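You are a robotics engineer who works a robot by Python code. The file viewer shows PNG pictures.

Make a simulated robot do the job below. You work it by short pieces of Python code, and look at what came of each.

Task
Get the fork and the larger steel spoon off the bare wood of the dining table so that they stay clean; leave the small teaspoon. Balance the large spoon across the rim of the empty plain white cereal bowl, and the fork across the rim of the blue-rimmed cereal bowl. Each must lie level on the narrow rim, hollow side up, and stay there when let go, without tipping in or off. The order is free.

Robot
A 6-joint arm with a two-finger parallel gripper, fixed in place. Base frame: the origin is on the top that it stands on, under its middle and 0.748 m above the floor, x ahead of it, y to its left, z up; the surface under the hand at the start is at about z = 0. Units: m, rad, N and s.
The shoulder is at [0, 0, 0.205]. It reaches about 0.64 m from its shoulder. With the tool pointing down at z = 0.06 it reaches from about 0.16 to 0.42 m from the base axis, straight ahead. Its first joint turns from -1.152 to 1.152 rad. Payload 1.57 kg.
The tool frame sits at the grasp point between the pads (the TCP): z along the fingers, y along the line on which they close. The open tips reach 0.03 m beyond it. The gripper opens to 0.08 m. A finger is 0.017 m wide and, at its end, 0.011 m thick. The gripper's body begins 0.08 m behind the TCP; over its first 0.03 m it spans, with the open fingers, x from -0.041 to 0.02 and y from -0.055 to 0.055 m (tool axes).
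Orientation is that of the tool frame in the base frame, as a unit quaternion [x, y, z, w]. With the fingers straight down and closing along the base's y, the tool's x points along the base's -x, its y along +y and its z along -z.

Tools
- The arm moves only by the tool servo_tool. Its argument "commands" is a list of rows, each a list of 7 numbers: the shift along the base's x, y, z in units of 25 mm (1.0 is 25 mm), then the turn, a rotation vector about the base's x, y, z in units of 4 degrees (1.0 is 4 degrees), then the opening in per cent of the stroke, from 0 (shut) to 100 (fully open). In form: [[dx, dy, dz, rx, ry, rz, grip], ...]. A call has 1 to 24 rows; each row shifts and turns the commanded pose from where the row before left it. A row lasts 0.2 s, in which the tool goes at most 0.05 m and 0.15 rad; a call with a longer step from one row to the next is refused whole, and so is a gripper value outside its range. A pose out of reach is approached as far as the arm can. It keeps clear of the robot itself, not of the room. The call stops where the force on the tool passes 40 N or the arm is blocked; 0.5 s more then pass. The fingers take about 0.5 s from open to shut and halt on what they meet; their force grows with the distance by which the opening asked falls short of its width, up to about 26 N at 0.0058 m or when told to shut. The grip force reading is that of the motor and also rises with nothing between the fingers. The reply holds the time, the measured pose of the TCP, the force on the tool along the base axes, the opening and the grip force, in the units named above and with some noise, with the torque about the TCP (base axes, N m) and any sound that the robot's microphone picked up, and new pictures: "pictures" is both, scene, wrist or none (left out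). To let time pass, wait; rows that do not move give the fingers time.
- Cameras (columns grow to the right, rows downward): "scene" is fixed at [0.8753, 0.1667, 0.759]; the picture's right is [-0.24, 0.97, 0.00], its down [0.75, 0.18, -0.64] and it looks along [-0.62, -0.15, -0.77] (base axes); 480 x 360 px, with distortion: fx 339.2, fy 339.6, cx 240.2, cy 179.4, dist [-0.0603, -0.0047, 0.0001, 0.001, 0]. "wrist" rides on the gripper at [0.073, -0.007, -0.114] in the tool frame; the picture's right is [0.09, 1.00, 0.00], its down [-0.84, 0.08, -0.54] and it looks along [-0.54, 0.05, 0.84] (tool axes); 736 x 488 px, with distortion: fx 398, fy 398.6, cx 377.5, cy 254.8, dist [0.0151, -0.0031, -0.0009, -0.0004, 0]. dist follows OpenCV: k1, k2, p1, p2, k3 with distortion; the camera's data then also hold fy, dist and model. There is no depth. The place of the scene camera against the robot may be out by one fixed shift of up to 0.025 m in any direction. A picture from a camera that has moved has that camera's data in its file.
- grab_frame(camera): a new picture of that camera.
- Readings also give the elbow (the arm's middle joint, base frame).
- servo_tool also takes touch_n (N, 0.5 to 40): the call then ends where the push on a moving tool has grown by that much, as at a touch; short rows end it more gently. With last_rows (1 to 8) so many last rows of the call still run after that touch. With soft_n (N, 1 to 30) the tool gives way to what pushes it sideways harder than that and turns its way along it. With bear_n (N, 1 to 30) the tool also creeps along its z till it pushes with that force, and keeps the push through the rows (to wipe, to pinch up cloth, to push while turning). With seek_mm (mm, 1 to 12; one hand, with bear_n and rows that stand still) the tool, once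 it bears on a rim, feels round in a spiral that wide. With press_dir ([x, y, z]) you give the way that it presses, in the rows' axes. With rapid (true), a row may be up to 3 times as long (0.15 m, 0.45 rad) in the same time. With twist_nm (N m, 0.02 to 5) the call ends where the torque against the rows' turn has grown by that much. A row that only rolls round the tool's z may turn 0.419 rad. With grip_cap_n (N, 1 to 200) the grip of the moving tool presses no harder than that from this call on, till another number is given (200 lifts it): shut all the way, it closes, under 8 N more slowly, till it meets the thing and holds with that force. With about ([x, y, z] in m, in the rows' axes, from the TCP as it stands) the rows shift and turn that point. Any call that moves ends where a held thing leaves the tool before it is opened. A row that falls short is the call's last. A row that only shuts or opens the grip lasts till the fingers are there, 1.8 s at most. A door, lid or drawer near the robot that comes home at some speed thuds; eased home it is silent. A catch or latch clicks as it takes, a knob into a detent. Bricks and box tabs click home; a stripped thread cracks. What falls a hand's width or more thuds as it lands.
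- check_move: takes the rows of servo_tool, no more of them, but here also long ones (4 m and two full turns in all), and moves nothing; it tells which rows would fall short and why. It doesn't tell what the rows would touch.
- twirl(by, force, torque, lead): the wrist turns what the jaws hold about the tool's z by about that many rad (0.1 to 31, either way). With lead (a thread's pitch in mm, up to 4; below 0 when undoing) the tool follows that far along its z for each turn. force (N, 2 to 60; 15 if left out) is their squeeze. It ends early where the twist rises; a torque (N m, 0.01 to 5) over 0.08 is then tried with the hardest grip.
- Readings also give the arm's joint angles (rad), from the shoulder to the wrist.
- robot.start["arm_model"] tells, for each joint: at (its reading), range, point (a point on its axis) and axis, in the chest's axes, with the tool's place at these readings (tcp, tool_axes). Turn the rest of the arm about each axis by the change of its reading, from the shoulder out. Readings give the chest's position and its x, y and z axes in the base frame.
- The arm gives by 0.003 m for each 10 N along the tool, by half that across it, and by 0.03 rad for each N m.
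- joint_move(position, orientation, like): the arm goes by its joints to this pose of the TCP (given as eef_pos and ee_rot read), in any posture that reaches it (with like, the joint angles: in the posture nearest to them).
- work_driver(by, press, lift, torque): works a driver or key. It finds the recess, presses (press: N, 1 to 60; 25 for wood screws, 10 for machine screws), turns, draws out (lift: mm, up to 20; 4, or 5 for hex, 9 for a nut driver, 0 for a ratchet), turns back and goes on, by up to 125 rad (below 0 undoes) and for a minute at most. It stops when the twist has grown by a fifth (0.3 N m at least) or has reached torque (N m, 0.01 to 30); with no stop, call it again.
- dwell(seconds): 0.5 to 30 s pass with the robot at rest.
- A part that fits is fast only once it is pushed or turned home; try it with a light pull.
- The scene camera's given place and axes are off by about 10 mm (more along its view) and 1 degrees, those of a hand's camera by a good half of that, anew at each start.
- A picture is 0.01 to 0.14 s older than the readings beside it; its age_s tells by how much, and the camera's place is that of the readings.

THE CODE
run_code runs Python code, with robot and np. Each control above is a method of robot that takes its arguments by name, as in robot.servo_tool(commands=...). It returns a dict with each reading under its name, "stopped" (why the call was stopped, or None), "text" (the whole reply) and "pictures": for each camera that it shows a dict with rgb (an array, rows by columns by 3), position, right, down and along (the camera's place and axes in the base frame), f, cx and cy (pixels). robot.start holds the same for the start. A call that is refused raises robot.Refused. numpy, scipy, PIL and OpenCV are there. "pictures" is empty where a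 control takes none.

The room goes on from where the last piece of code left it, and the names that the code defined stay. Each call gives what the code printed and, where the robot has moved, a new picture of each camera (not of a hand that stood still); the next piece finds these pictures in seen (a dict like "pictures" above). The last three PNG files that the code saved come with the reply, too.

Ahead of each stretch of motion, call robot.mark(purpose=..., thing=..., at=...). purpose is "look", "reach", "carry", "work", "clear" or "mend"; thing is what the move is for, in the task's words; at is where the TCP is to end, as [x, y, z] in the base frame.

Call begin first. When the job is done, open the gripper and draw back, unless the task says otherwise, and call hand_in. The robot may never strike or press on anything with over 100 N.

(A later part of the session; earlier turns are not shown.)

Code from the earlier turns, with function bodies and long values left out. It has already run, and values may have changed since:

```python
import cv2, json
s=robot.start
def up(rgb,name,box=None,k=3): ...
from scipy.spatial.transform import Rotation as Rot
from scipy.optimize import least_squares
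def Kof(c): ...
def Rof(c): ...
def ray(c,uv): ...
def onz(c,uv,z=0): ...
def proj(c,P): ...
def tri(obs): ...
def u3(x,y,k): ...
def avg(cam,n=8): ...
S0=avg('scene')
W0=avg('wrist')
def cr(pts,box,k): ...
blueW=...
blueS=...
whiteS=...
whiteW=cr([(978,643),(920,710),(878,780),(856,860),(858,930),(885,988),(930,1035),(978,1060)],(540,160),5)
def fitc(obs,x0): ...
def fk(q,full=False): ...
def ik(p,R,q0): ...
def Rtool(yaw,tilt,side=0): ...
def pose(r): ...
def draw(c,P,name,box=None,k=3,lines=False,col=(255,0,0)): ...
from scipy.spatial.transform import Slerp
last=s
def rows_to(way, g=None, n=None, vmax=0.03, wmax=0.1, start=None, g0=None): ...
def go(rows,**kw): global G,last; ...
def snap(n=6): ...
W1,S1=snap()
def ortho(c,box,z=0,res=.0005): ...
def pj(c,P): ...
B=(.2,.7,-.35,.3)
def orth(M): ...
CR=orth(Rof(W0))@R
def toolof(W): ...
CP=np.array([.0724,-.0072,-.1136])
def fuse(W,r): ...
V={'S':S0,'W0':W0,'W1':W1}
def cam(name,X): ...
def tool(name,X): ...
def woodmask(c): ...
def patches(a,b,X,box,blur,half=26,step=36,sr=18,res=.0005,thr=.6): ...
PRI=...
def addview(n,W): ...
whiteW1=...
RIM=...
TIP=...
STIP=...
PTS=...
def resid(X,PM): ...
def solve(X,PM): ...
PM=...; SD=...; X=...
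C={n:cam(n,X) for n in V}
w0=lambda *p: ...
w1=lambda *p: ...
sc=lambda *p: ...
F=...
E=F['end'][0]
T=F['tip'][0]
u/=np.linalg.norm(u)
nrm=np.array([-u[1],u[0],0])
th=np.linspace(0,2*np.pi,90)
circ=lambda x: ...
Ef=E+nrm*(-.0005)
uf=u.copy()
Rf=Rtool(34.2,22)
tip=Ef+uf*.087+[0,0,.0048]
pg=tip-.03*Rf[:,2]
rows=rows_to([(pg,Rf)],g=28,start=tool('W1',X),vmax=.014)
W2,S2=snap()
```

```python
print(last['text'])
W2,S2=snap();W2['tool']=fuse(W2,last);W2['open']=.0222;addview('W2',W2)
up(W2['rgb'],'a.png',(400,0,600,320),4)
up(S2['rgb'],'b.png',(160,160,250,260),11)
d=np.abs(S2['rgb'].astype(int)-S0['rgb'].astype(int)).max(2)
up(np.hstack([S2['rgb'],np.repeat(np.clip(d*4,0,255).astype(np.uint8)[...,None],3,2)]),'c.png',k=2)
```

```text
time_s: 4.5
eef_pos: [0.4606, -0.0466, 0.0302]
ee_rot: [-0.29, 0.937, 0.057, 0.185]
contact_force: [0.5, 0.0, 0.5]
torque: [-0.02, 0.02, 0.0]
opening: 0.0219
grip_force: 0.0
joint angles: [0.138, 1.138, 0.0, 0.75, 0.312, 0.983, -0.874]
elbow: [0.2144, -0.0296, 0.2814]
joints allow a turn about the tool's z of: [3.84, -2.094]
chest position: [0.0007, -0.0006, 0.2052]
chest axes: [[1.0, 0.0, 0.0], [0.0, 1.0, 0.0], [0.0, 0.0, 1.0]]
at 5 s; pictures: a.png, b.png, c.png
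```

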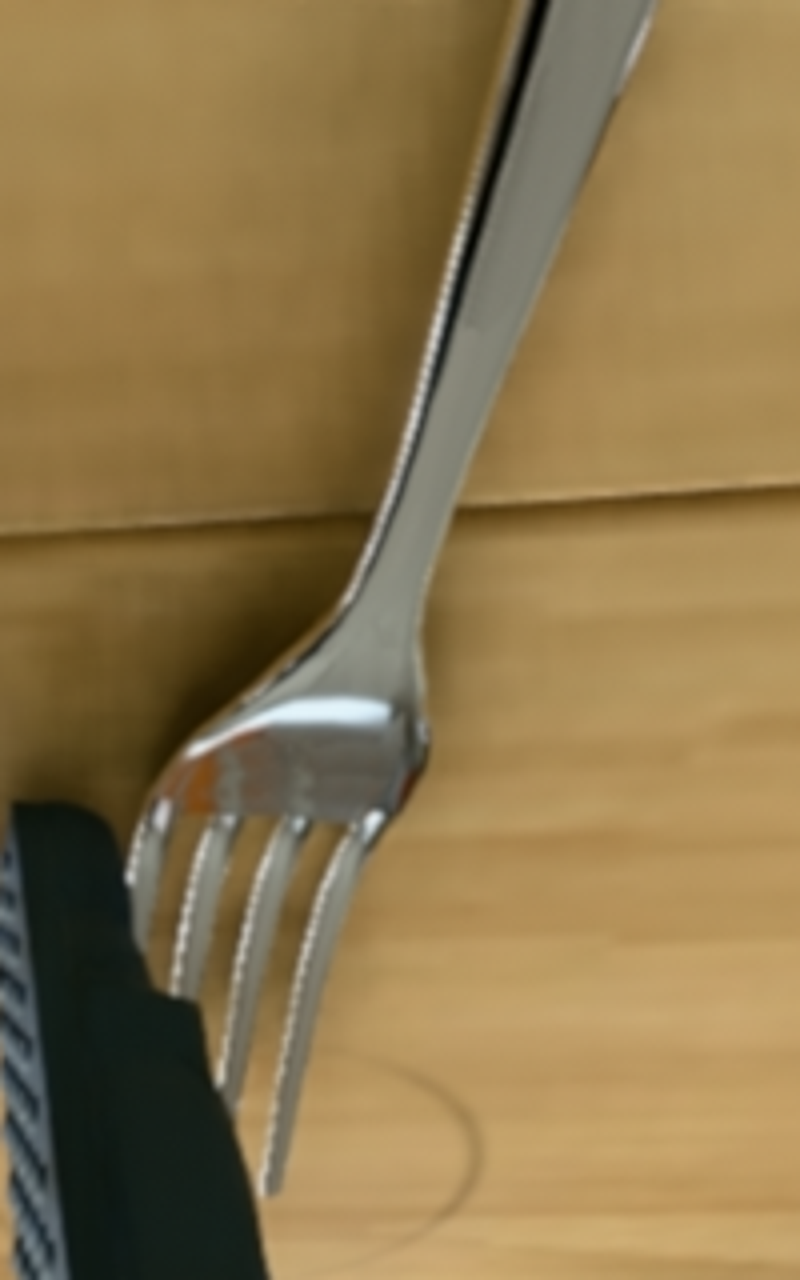

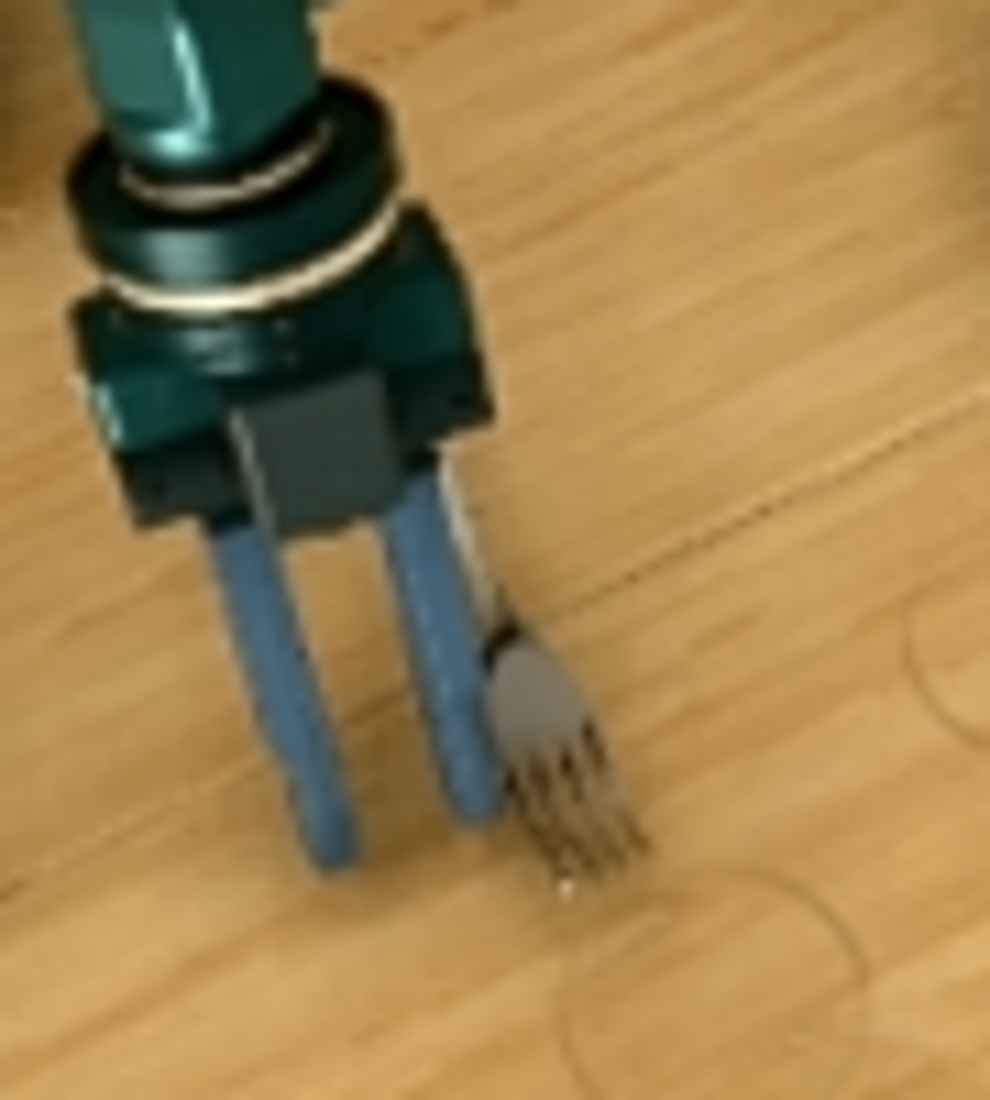

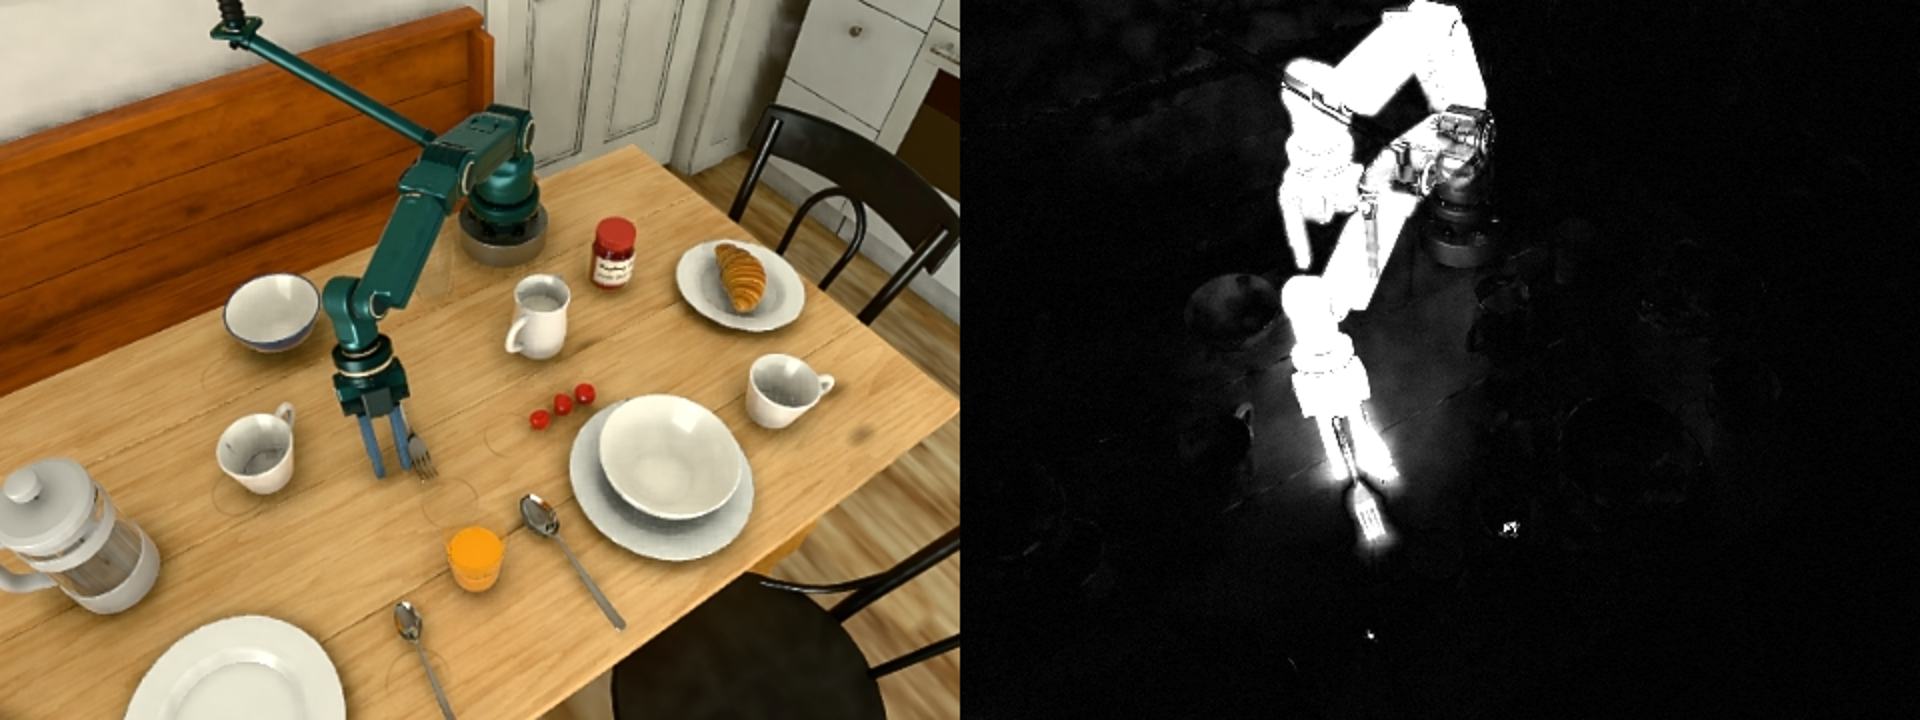

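```python
for it in range(2):
    PM2=[m for m in(patches('W1','W2',X,B,1.2,sr=8),patches('W0','W2',X,B,1.5,sr=8)) if m]
    X,SD=solve(X,PM+PM2)
PM=PM+PM2
for k in X: print(k,X[k],SD[k])
print({k:(len(v),round(float(np.sqrt(np.mean(v**2))),2)) for k,v in resid(X,PM).items()})
C={n:cam(n,X) for n in V}
w2=lambda *p:(C['W2'],cr([p],(400,0),4));sc=lambda *p:(C['S'],cr([p],(160,160),11))
F2={'root':tri([w2(262,815),sc(552,748)]),'t4':tri([w2(268,1198),sc(650,860)]),'neck':tri([w2(385,615),sc(500,625)])}
print(F2)
mid=[]
for (l,r,y,z) in((516,660,0,.008),(484,612,110,.009),(450,560,225,.0095),(418,512,350,.01),(385,462,480,.0095),(347,428,590,.0085)):
    P=onz(C['W2'],cr([(l,y),(r,y)],(400,0),4),z-.001);mid.append(P.mean(0));print(P.mean(0),np.linalg.norm(P[0]-P[1]))
rt=onz(C['W2'],cr([(262,815)],(400,0),4),.0028)[0];print(rt)
for m in mid: print(np.degrees(np.arctan2(*(rt-m)[1::-1])),np.linalg.norm(rt-m))
print(tool('W2',X))
```

```text
sp [-0.0166 -0.0005  0.0034] [0.0019 0.0018 0.0027]
sr [-0.0052  0.0212  0.0051] [0.001  0.0012 0.0027]
hp [ 0.002   0.0027 -0.0043] [0.0006 0.0004 0.0009]
hr [-0.0028 -0.002   0.0014] [0.0011 0.0009 0.0025]
zt [-0.0004] [0.0007]
fw [ 0.0077 -0.0082  0.0291] [0.0005 0.0006 0.0008]
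pW0 [ 0.0011  0.0005 -0.0007] [0.0007 0.0005 0.0006]
rW0 [-0.0005 -0.0001  0.0001] [0.001  0.0008 0.0008]
pW1 [-0.0005 -0.0002  0.0001] [0.0004 0.0003 0.0004]
rW1 [ 0.      0.0001 -0.0006] [0.0008 0.0008 0.0008]
blue [ 0.2892 -0.2761  0.0591  0.0678] [0.0011 0.001  0.0008 0.0003]
white [0.4045 0.2888 0.0663 0.0848] [0.0011 0.0014 0.0007 0.0004]
t1 [0.5615 0.0084 0.0207] [0.0026 0.0015 0.002 ]
t4 [0.5513 0.025  0.0198] [0.0013 0.001  0.0011]
send [0.6012 0.2651 0.0023] [0.0015 0.0018 0.0011]
pW2 [-0.0002 -0.0003  0.001 ] [0.0004 0.0004 0.0004]
rW2 [0.0002 0.0002 0.0008] [0.0008 0.0008 0.0008]
{'pri': (51, 0.69), 'W0W1': (148, 0.54), 'SW0': (210, 0.81), 'SW1': (76, 0.46), 'W1W2': (122, 0.47), 'W0W2': (84, 0.58), 'blueS': (14, 0.58), 'blueW0': (19, 0.37), 'whiteS': (18, 1.32), 'whiteW0': (8, 0.34), 'whiteW1': (13, 1.34), 'tip': (14, 1.11), 'stip': (8, 1.21), 'pts': (16, 0.28)}
{'root': (array([ 0.4421, -0.0146,  0.0013]), [0.0006, 0.0006]), 't4': (array([0.4739, 0.0199, 0.0194]), [0.0003, 0.0003]), 'neck': (array([ 0.4156, -0.0335,  0.0088]), [0.0008, 0.0008])}
[ 0.3797 -0.0602  0.007 ] 0.008405779321872149
[ 0.3845 -0.0571  0.008 ] 0.007806799414307058
[ 0.3903 -0.0532  0.0085] 0.007083416892156687
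[ 0.397 -0.048  0.009] 0.006448375956944137
[ 0.4054 -0.041   0.0085] 0.005727099943151409
[ 0.414  -0.0338  0.0075] 0.006518442718519771
[ 0.4414 -0.0165  0.0028]
35.33914472907216 0.0757295555431018
35.54849816151895 0.07004964332210709
35.68752854307636 0.06317694842824717
35.378721956436635 0.05476543206052236
34.28845286208384 0.043913162983114255
32.250235379318156 0.032758546463195794
(array([ 0.4606, -0.0477,  0.0316]), array([[-0.7642, -0.5638,  0.3131],
       [-0.5214,  0.8259,  0.2146],
       [-0.3796,  0.0008, -0.9252]]))
at 5 s; pictures: none, as the robot has not moved
```

```python
yawf=35.6;uf=np.array([np.cos(np.radians(yawf)),np.sin(np.radians(yawf)),0])
Rf=Rtool(yawf,21)
tip=np.array([.3935,-.0503,.0045]);pg=tip-.03*Rf[:,2]
p,R=tool('W2',X)
way=[(p+[-.002,-.002,.022],R),(p+(pg-p)*.3+[0,0,.036],R),(p+(pg-p)*.8+[0,0,.032],Rf),(pg+[0,0,.017],Rf),(pg,Rf)]
rows=rows_to(way,g=36,start=(p,R),vmax=.016)
for r in rows[:3]: r[6]=28.
print(len(rows),robot.check_move(commands=rows)['text'],pg)
robot.mark(purpose='mend',thing='fork',at=[float(x) for x in pg])
go(rows)
W3,S3=snap();W3['tool']=fuse(W3,last);print(W3['tool'])
up(W3['rgb'],'a.png',(260,0,490,330),4)
```

```text
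12 every row is in reach [ 0.3848 -0.0566  0.0325]
{'stopped': None, 'time_s': 7.3, 'eef_pos': [0.3864, -0.0559, 0.0311], 'ee_rot': [-0.301, 0.937, 0.055, 0.171], 'contact_force': [0.5, 0.7, 0.0], 'torque': [-0.02, -0.06, -0.02], 'opening': 0.0284, 'grip_force': 0.1, 'joint angles': [0.188, 0.803, 0.0, 1.429, 0.41, 0.695, -1.098]}
(array([ 0.3857, -0.0559,  0.0323]), array([[-0.7603, -0.5817,  0.2891],
       [-0.5444,  0.8134,  0.2049],
       [-0.3544, -0.0016, -0.9351]]))
at 7 s; pictures: scene, wrist, a.png
```

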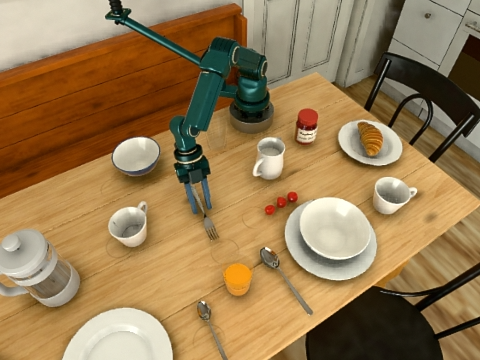

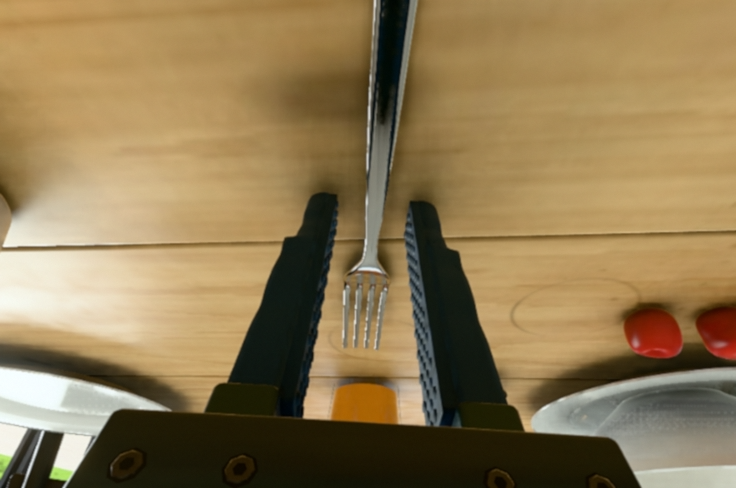

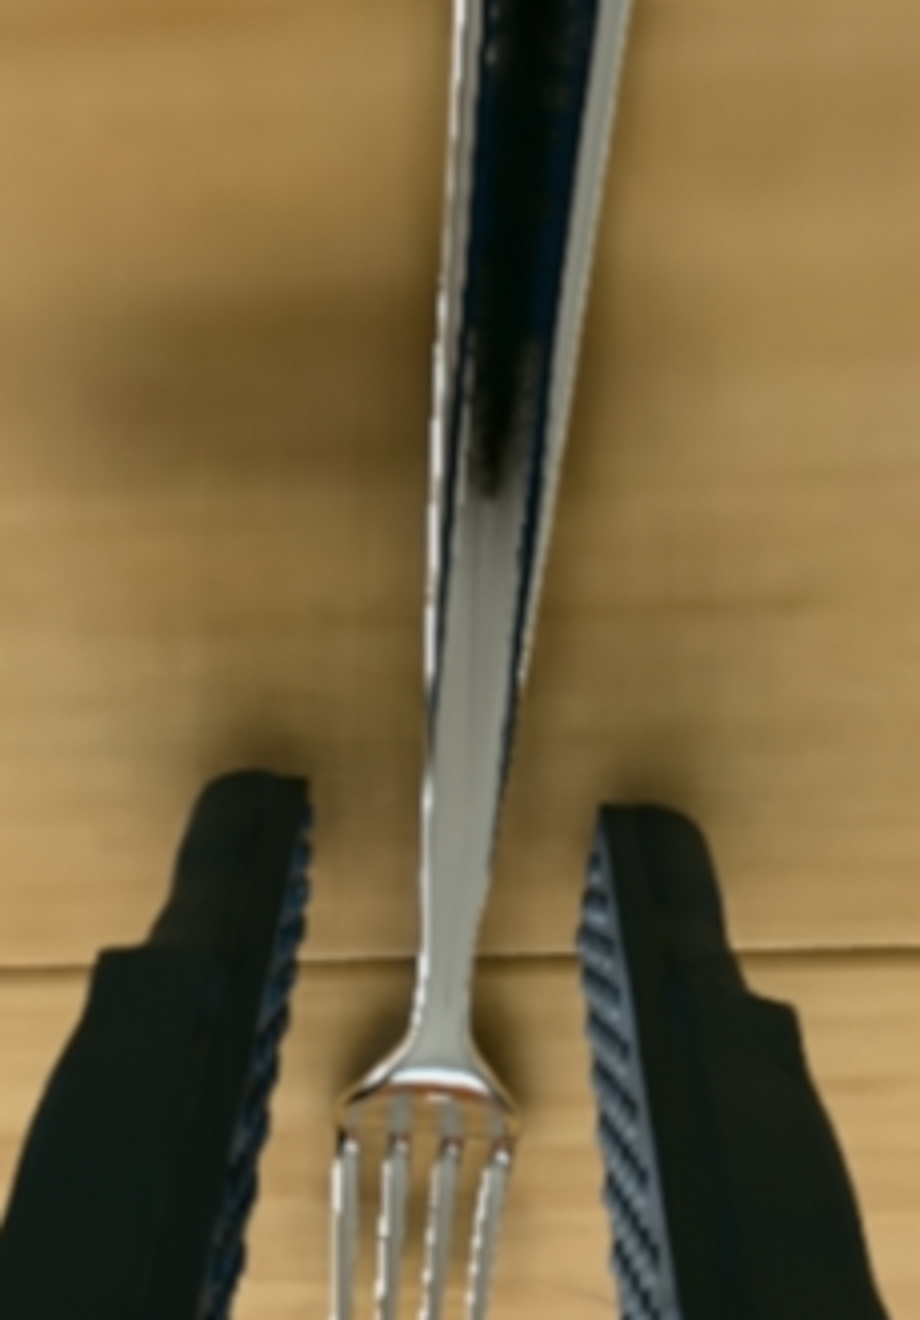

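```python
W3['open']=.0286;addview('W3',W3);C={n:cam(n,X) for n in V}
p,R=tool('W3',X);nf=np.array([-uf[1],uf[0],0]);tp=p+.03*R[:,2]
for (l,r,y,z) in((452,635,0,.005),(438,585,300,.007),(425,540,600,.009),(420,500,830,.01),(412,470,1020,.0085),(335,520,1120,.004)):
    P=onz(C['W3'],cr([(l,y),(r,y)],(260,0),4),z);print((P-tp)@uf,((P-tp)@nf).mean())
print([(m-tp)@nf for m in mid],tp)
robot.mark(purpose='reach',thing='fork',at=[float(x) for x in pg])
go([[0,0,0,0,0,0,0]],grip_cap_n=14)
W4,S4=snap();W4['tool']=fuse(W4,last);print(W4['tool'])
up(W4['rgb'],'a.png',(280,100,470,380),5)
```

```text
[-0.0792 -0.0804] -0.00010346810381806244
[-0.0609 -0.062 ] -9.626649933932663e-05
[-0.036  -0.0371] 0.00019280572834745472
[-0.0095 -0.0104] 0.0005183708905733631
[0.0233 0.0224] 0.0009598513445522698
[0.0524 0.049 ] 0.0009494742865079949
[np.float64(4.4131993120631455e-05), np.float64(-0.00023732416717707312), np.float64(-0.0003962357412837431), np.float64(-8.9970932562035e-05), np.float64(0.0006965005885150944), np.float64(0.0015941988779832876)] [ 0.3944 -0.0497  0.0042]
{'stopped': None, 'time_s': 8.7, 'eef_pos': [0.3863, -0.0558, 0.0309], 'ee_rot': [-0.301, 0.937, 0.055, 0.171], 'contact_force': [-0.1, 0.5, 0.3], 'torque': [0.02, -0.02, 0.02], 'opening': 0.007, 'grip_force': 16.5, 'joint angles': [0.188, 0.803, 0.0, 1.429, 0.412, 0.695, -1.098]}
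(array([ 0.3857, -0.0557,  0.0322]), array([[-0.7606, -0.5813,  0.2893],
       [-0.5437,  0.8137,  0.2056],
       [-0.3549, -0.0009, -0.9349]]))
at 9 s; pictures: scene, wrist, a.png
```

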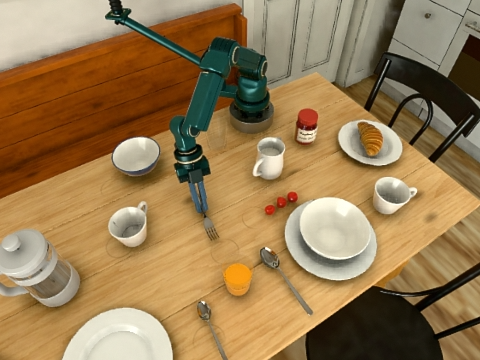

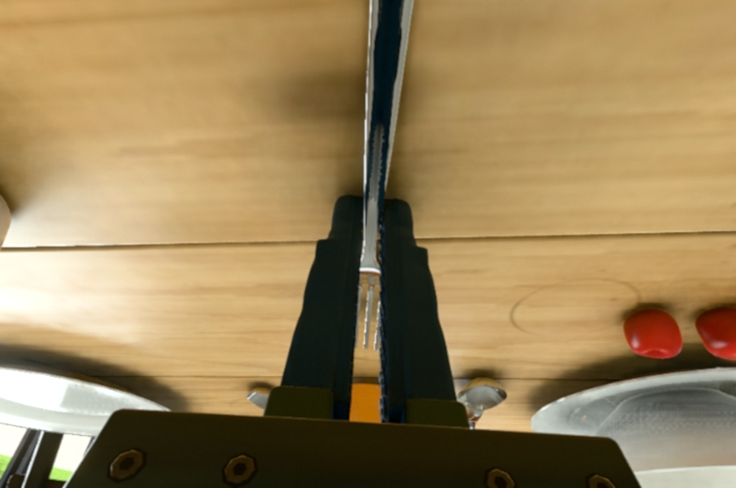

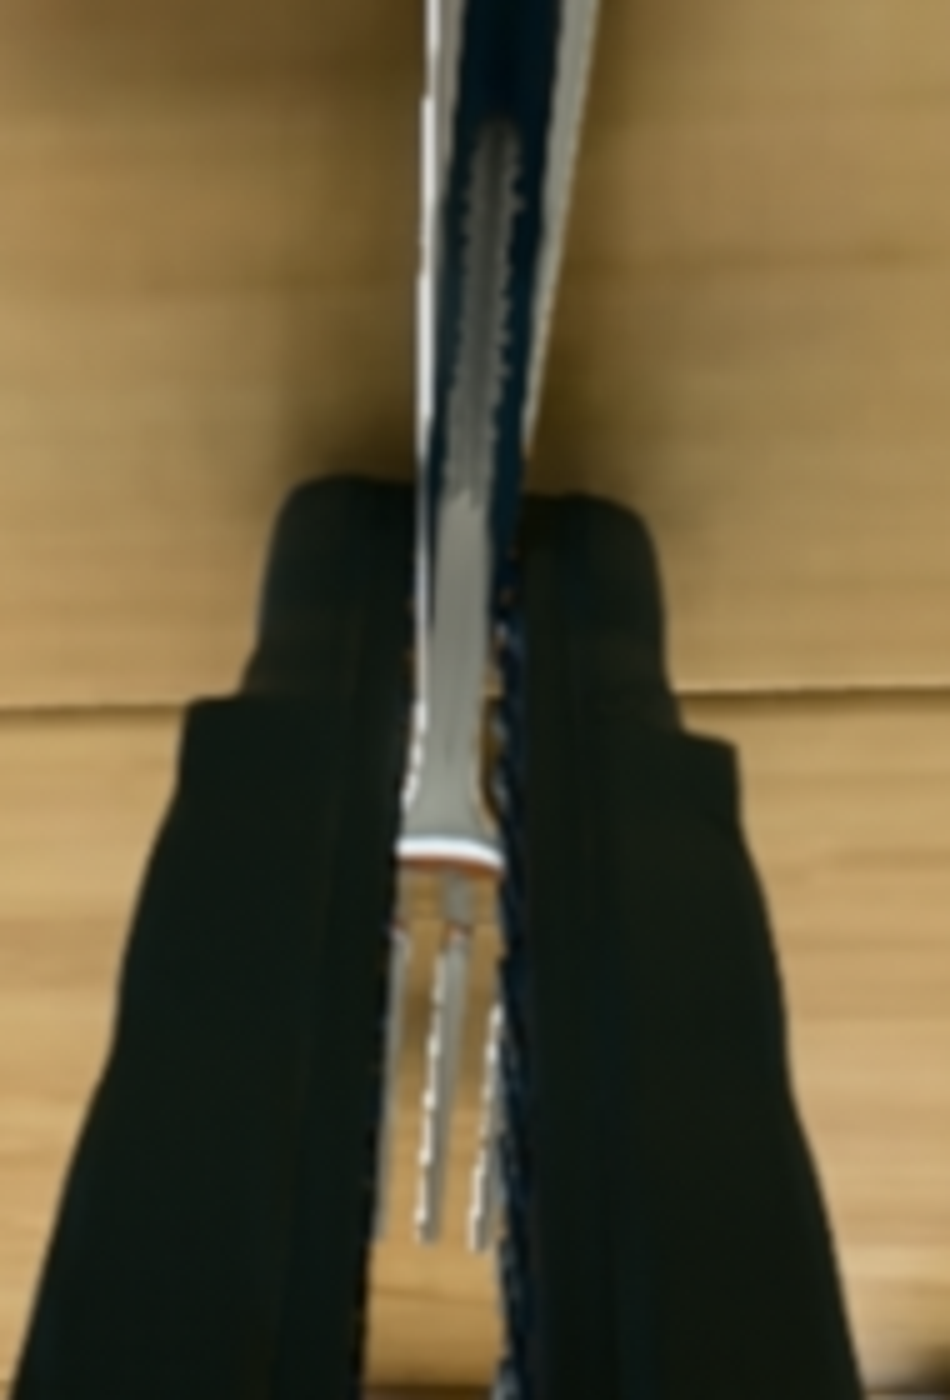

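```python
def dirs(y): a=np.radians(y);return np.array([np.cos(a),np.sin(a),0]),np.array([-np.sin(a),np.cos(a),0])
pG,RG_=W4['tool'];tp=pG+.03*RG_[:,2]
Eg=tp-uf*.088;Eg[2]=0   # handle end, on the table, at the grip
def place(bowl,yaw,off,s_head,Eg,yaw0,pG,RG_,dz=0):
    u,n=dirs(yaw);h=np.sqrt(bowl[3]**2-off**2)
    E2=np.array([*bowl[:2],bowl[2]+dz])+n*off+u*(h-s_head)
    Rz=Rot.from_euler('z',yaw-yaw0,degrees=True).as_matrix()
    return E2+Rz@(pG-Eg),Rz@RG_
pP,RP=place(X['blue'],-5,.018,.146,Eg,yawf,pG,RG_,.001)
print(pP,ik(pP,RP,last['joint angles']))
sl=Slerp([0,1],Rot.from_matrix([RG_,RP]));Rm=lambda t:sl(t).as_matrix()
mixp=lambda t,z:np.r_[(pG+(pP-pG)*t)[:2],z]
way=[(mixp(0,.06),RG_),(mixp(.12,.112),Rm(.12)),(mixp(.45,.135),Rm(.5)),(mixp(.88,.13),Rm(.92)),(pP+[0,0,.018],RP)]
rows=rows_to(way,start=(pG,RG_),vmax=.026)
print(len(rows),robot.check_move(commands=rows)['text'])
robot.mark(purpose='carry',thing='fork',at=[float(x) for x in pP])
go(rows)
W5,S5=snap();W5['tool']=fuse(W5,last);print(W5['tool'])
up(W5['rgb'],'a.png',k=2);up(S5['rgb'],'b.png',(90,100,190,200),10)
```

```text
[ 0.2875 -0.2578  0.0923] (array([ 0.7522,  0.6232,  0.    ,  1.4494,  0.3082,  0.8021, -0.8494]), np.float64(1.176419801649598e-11))
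17 every row is in reach
{'stopped': None, 'time_s': 12.5, 'eef_pos': [0.2891, -0.258, 0.1101], 'ee_rot': [0.042, 0.983, -0.007, 0.178], 'contact_force': [-1.1, -0.8, 0.0], 'torque': [0.03, 0.03, -0.03], 'opening': 0.007, 'grip_force': 16.3, 'joint angles': [0.749, 0.597, 0.0, 1.398, 0.284, 0.881, -0.817]}
(array([ 0.2885, -0.258 ,  0.1102]), array([[-0.9334,  0.0841,  0.3487],
       [ 0.079 ,  0.9965, -0.029 ],
       [-0.3499,  0.0004, -0.9368]]))
at 12 s; pictures: scene, wrist, a.png, b.png
```

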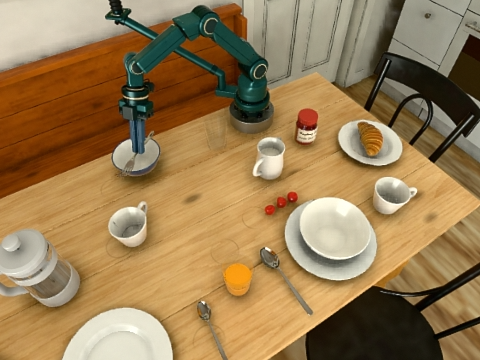

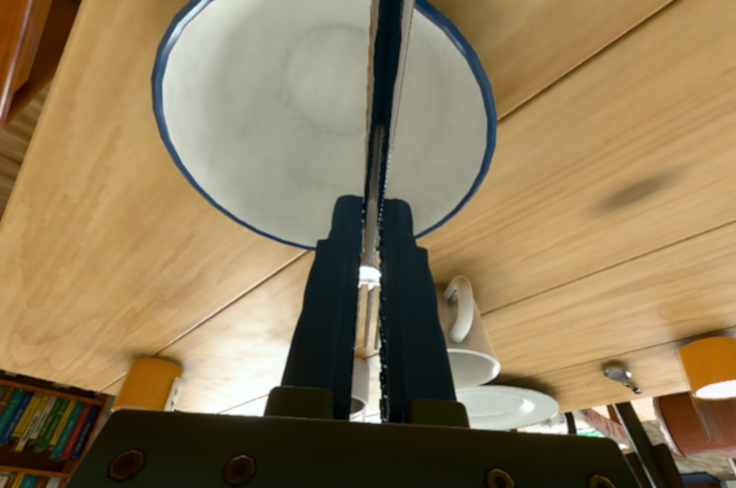

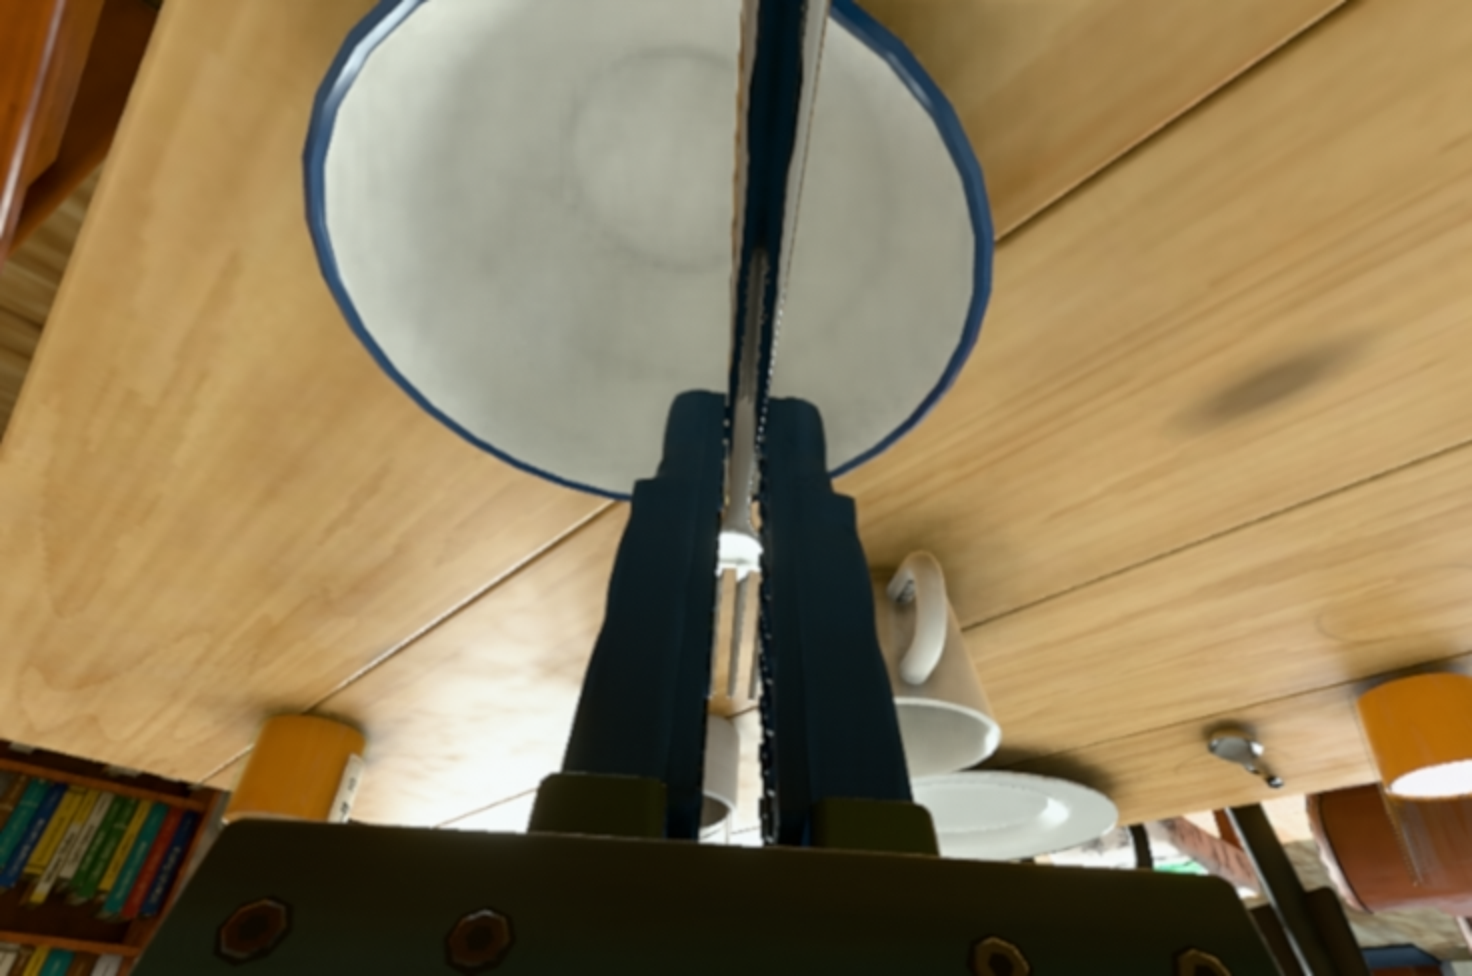

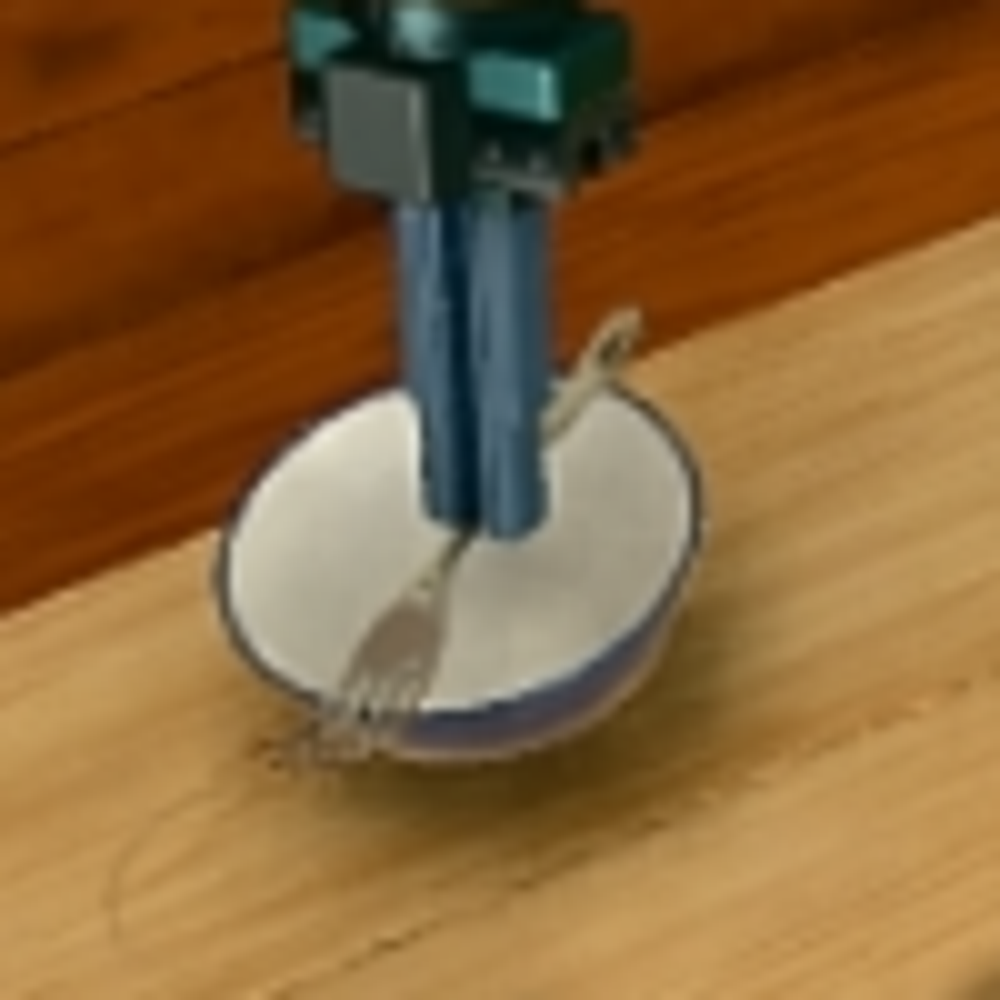

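```python
addview('W5',W5)
blue5=cr([(398,5),(350,60),(324,110),(314,165),(318,220),(332,275),(358,328),(392,378),(435,417),(490,450),(550,478),(615,496),(840,471),(890,438),(935,395),(965,345),(981,290),(984,235),(975,180),(946,112),(895,52),(845,10)],(0,0),2)
RIM.append(('blue','W5',blue5,.0005))
B5=(.15,.6,-.5,.1)
for it in range(2):
    PM2=[m for m in(patches('W0','W5',X,B5,1.5,sr=8),patches('S','W5',X,B5,3,half=36,step=50,sr=8),patches('W2','W3',X,B,1.2,sr=8),patches('W0','W3',X,B,1.5,sr=8)) if m]
    X,SD=solve(X,PM+PM2)
PM=PM+PM2
for k in X: print(k,X[k],SD[k])
print({k:(len(v),round(float(np.sqrt(np.mean(v**2))),2)) for k,v in resid(X,PM).items()})
C={n:cam(n,X) for n in V}
p3,R3=tool('W3',X);tp=p3+.03*R3[:,2];Eg=tp-uf*.088;Eg[2]=X['zt'][0]
FM=np.array([Eg+uf*a+nf*b+[0,0,c] for a,b,c in((0,0,.003),(.1126,0,.0083),(.146,0,.0028),(.146,.011,.0035),(.146,-.011,.0035),(.1926,.0097,.0194),(.1926,-.0097,.0194),(.1926,.0032,.0194),(.1926,-.0032,.0194))])
FT=(FM-p3)@R3
p5,R5=tool('W5',X);Fw=FT@R5.T+p5;print(Fw)
draw({**C['S'],'rgb':S5['rgb']},np.r_[Fw,circ(X['blue'])],'a.png',(100,120,170,190),14)
draw(C['W5'],Fw,'b.png',(320,230,420,380),6)
draw(C['W3'],FM,'c.png',(320,230,420,380),6)
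```

```text
sp [-0.0149  0.001   0.0068] [0.0015 0.0014 0.0018]
sr [-0.0042  0.0214  0.0053] [0.0007 0.0009 0.0021]
hp [ 0.0027  0.0027 -0.0053] [0.0006 0.0003 0.0008]
hr [-0.0028 -0.002   0.0008] [0.0009 0.0006 0.0019]
zt [-0.0007] [0.0008]
fw [ 0.008  -0.008   0.0287] [0.0005 0.0005 0.0008]
pW0 [ 0.0003  0.0001 -0.0004] [0.0004 0.0004 0.0004]
rW0 [-0.0002 -0.0002  0.0001] [0.0008 0.0006 0.0006]
pW1 [-0.0005 -0.0002 -0.0002] [0.0003 0.0003 0.0003]
rW1 [ 0.      0.     -0.0007] [0.0006 0.0006 0.0007]
blue [ 0.2881 -0.2773  0.059   0.068 ] [0.0008 0.0007 0.0008 0.0002]
white [0.4044 0.2903 0.0663 0.0852] [0.0009 0.001  0.0007 0.0003]
t1 [0.5618 0.0085 0.0204] [0.0026 0.0015 0.0021]
t4 [0.5516 0.0252 0.0195] [0.0013 0.001  0.0012]
send [0.602  0.2665 0.0019] [0.0013 0.0016 0.0012]
pW2 [-0.     -0.0003  0.0005] [0.0003 0.0003 0.0003]
rW2 [0.0002 0.0001 0.0007] [0.0006 0.0006 0.0007]
pW3 [-0.0002 -0.0003  0.0004] [0.0003 0.0003 0.0003]
rW3 [-0.0003 -0.0005 -0.0012] [0.0006 0.0006 0.0007]
pW5 [ 0.0004  0.0011 -0.    ] [0.0004 0.0006 0.0003]
rW5 [0.0006 0.0005 0.0011] [0.0006 0.0006 0.0007]
{'pri': (63, 0.64), 'W0W1': (148, 0.54), 'SW0': (210, 0.82), 'SW1': (76, 0.46), 'W1W2': (122, 0.48), 'W0W2': (84, 0.6), 'W0W5': (228, 0.59), 'SW5': (134, 0.39), 'W2W3': (68, 0.54), 'W0W3': (160, 0.75), 'blueS': (14, 0.71), 'blueW0': (19, 0.36), 'whiteS': (18, 1.32), 'whiteW0': (8, 0.35), 'whiteW1': (13, 1.39), 'blueW5': (22, 0.92), 'tip': (14, 1.31), 'stip': (8, 1.32), 'pts': (16, 0.28)}
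[[ 0.2116 -0.2506  0.0801]
 [ 0.3239 -0.2598  0.0848]
 [ 0.3571 -0.2625  0.0791]
 [ 0.358  -0.2516  0.0799]
 [ 0.3562 -0.2735  0.0798]
 [ 0.4045 -0.2567  0.0955]
 [ 0.4029 -0.276   0.0954]
 [ 0.4039 -0.2632  0.0955]
 [ 0.4034 -0.2696  0.0955]]
at 12 s; pictures: a.png, b.png, c.png
```

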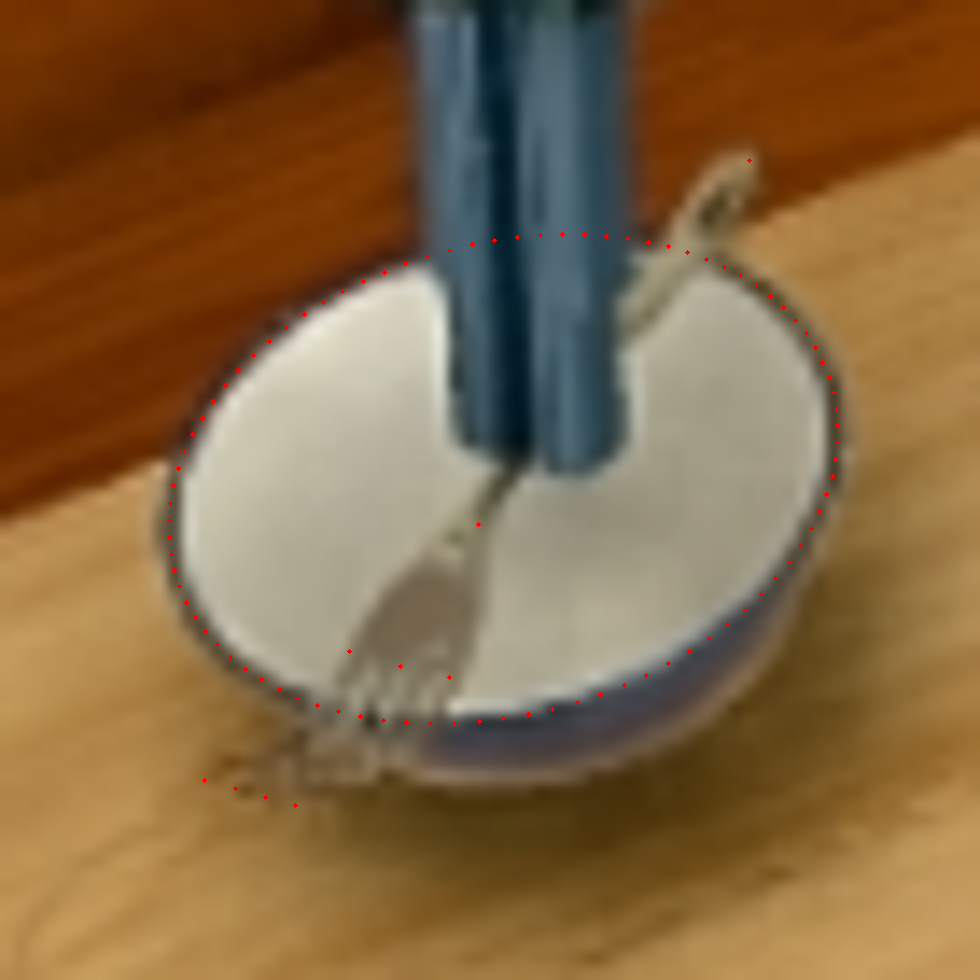

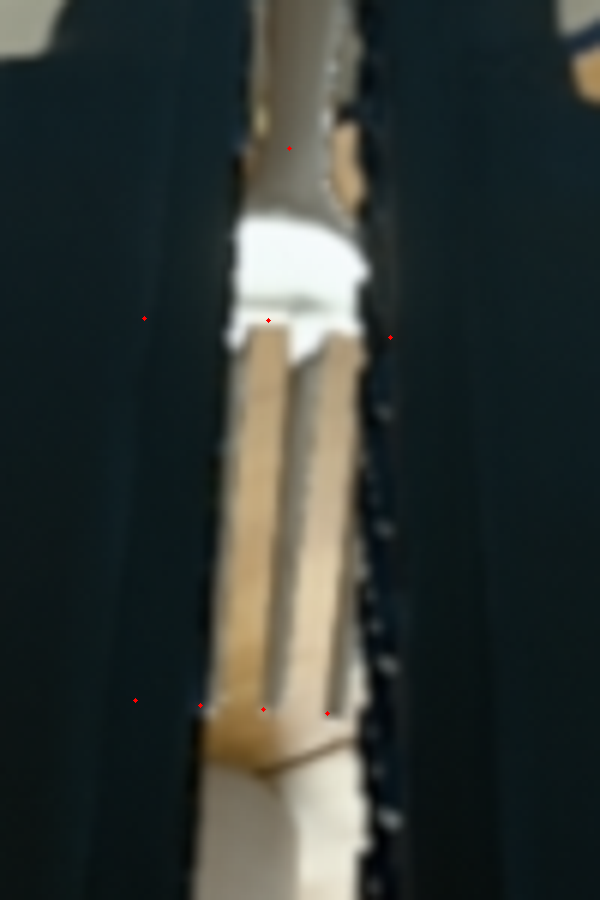

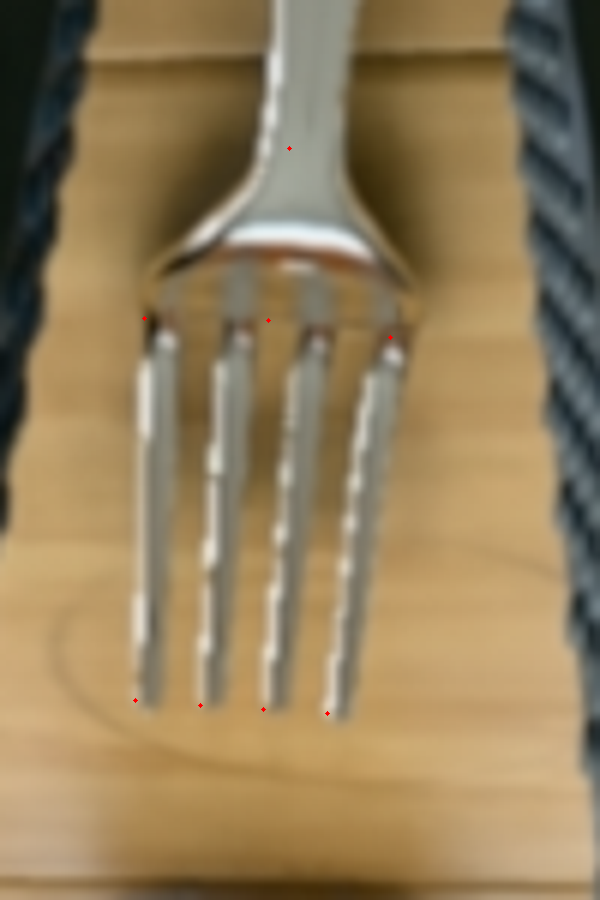

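```python
u5,n5=dirs(-4.7)
Rn=Rot.from_rotvec(-n5*np.radians(.6)).as_matrix()@R5
pn=p5-u5*.003-n5*.001+[0,0,-.0178]
d=(pn-p5)/.025;rv=np.degrees(Rot.from_matrix(Rn@R5.T).as_rotvec())/4
fz=[.16,.25,.22,.15,.09,.06,.04,.03];fx=[.25,.35,.25,.15,0,0,0,0]
rows=[[float(d[0]*a),float(d[1]*a),float(d[2]*b),*map(float,rv*a),0.] for a,b in zip(fx,fz)]
go(rows,touch_n=1.5);print(last['text'])
W6,S6=snap();W6['tool']=fuse(W6,last);print(W6['tool'],pn)
up(np.hstack([W5['rgb'][:380,320:430],W6['rgb'][:380,320:430]]),'a.png',k=4);up(S6['rgb'],'b.png',(100,120,170,190),14)
```

```text
{'stopped': "stopped in row 8: the force on the tool changed by as much as was asked; the commanded pose now lies on the row's line, as far along as the tool got", 'time_s': 15.1, 'eef_pos': [0.2846, -0.259, 0.094], 'ee_rot': [0.041, 0.982, -0.008, 0.186], 'contact_force': [-0.4, 1.2, 0.5], 'torque': [-0.02, 0.02, 0.01], 'opening': 0.0071, 'grip_force': 17.0, 'joint angles': [0.77, 0.613, 0.0, 1.464, 0.33, 0.794, -0.885]}
time_s: 15.1
eef_pos: [0.2846, -0.259, 0.094]
ee_rot: [0.041, 0.982, -0.008, 0.186]
contact_force: [-0.4, 1.2, 0.5]
torque: [-0.02, 0.02, 0.01]
opening: 0.0071
grip_force: 17.0
joint angles: [0.77, 0.613, 0.0, 1.464, 0.33, 0.794, -0.885]
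elbow: [0.1049, -0.1018, 0.377]
joints allow a turn about the tool's z of: [3.84, -2.094]
chest position: [0.0007, -0.0006, 0.2052]
chest axes: [[1.0, 0.0, 0.0], [0.0, 1.0, 0.0], [0.0, 0.0, 1.0]]
stopped in row 8: the force on the tool changed by as much as was asked; the commanded pose now lies on the row's line, as far along as the tool got
(array([ 0.2842, -0.2596,  0.0936]), array([[-0.9269,  0.0846,  0.3658],
       [ 0.0782,  0.9964, -0.0325],
       [-0.3672, -0.0015, -0.9301]])) [ 0.2858 -0.2577  0.0924]
at 15 s; pictures: scene, wrist, a.png, b.png
```

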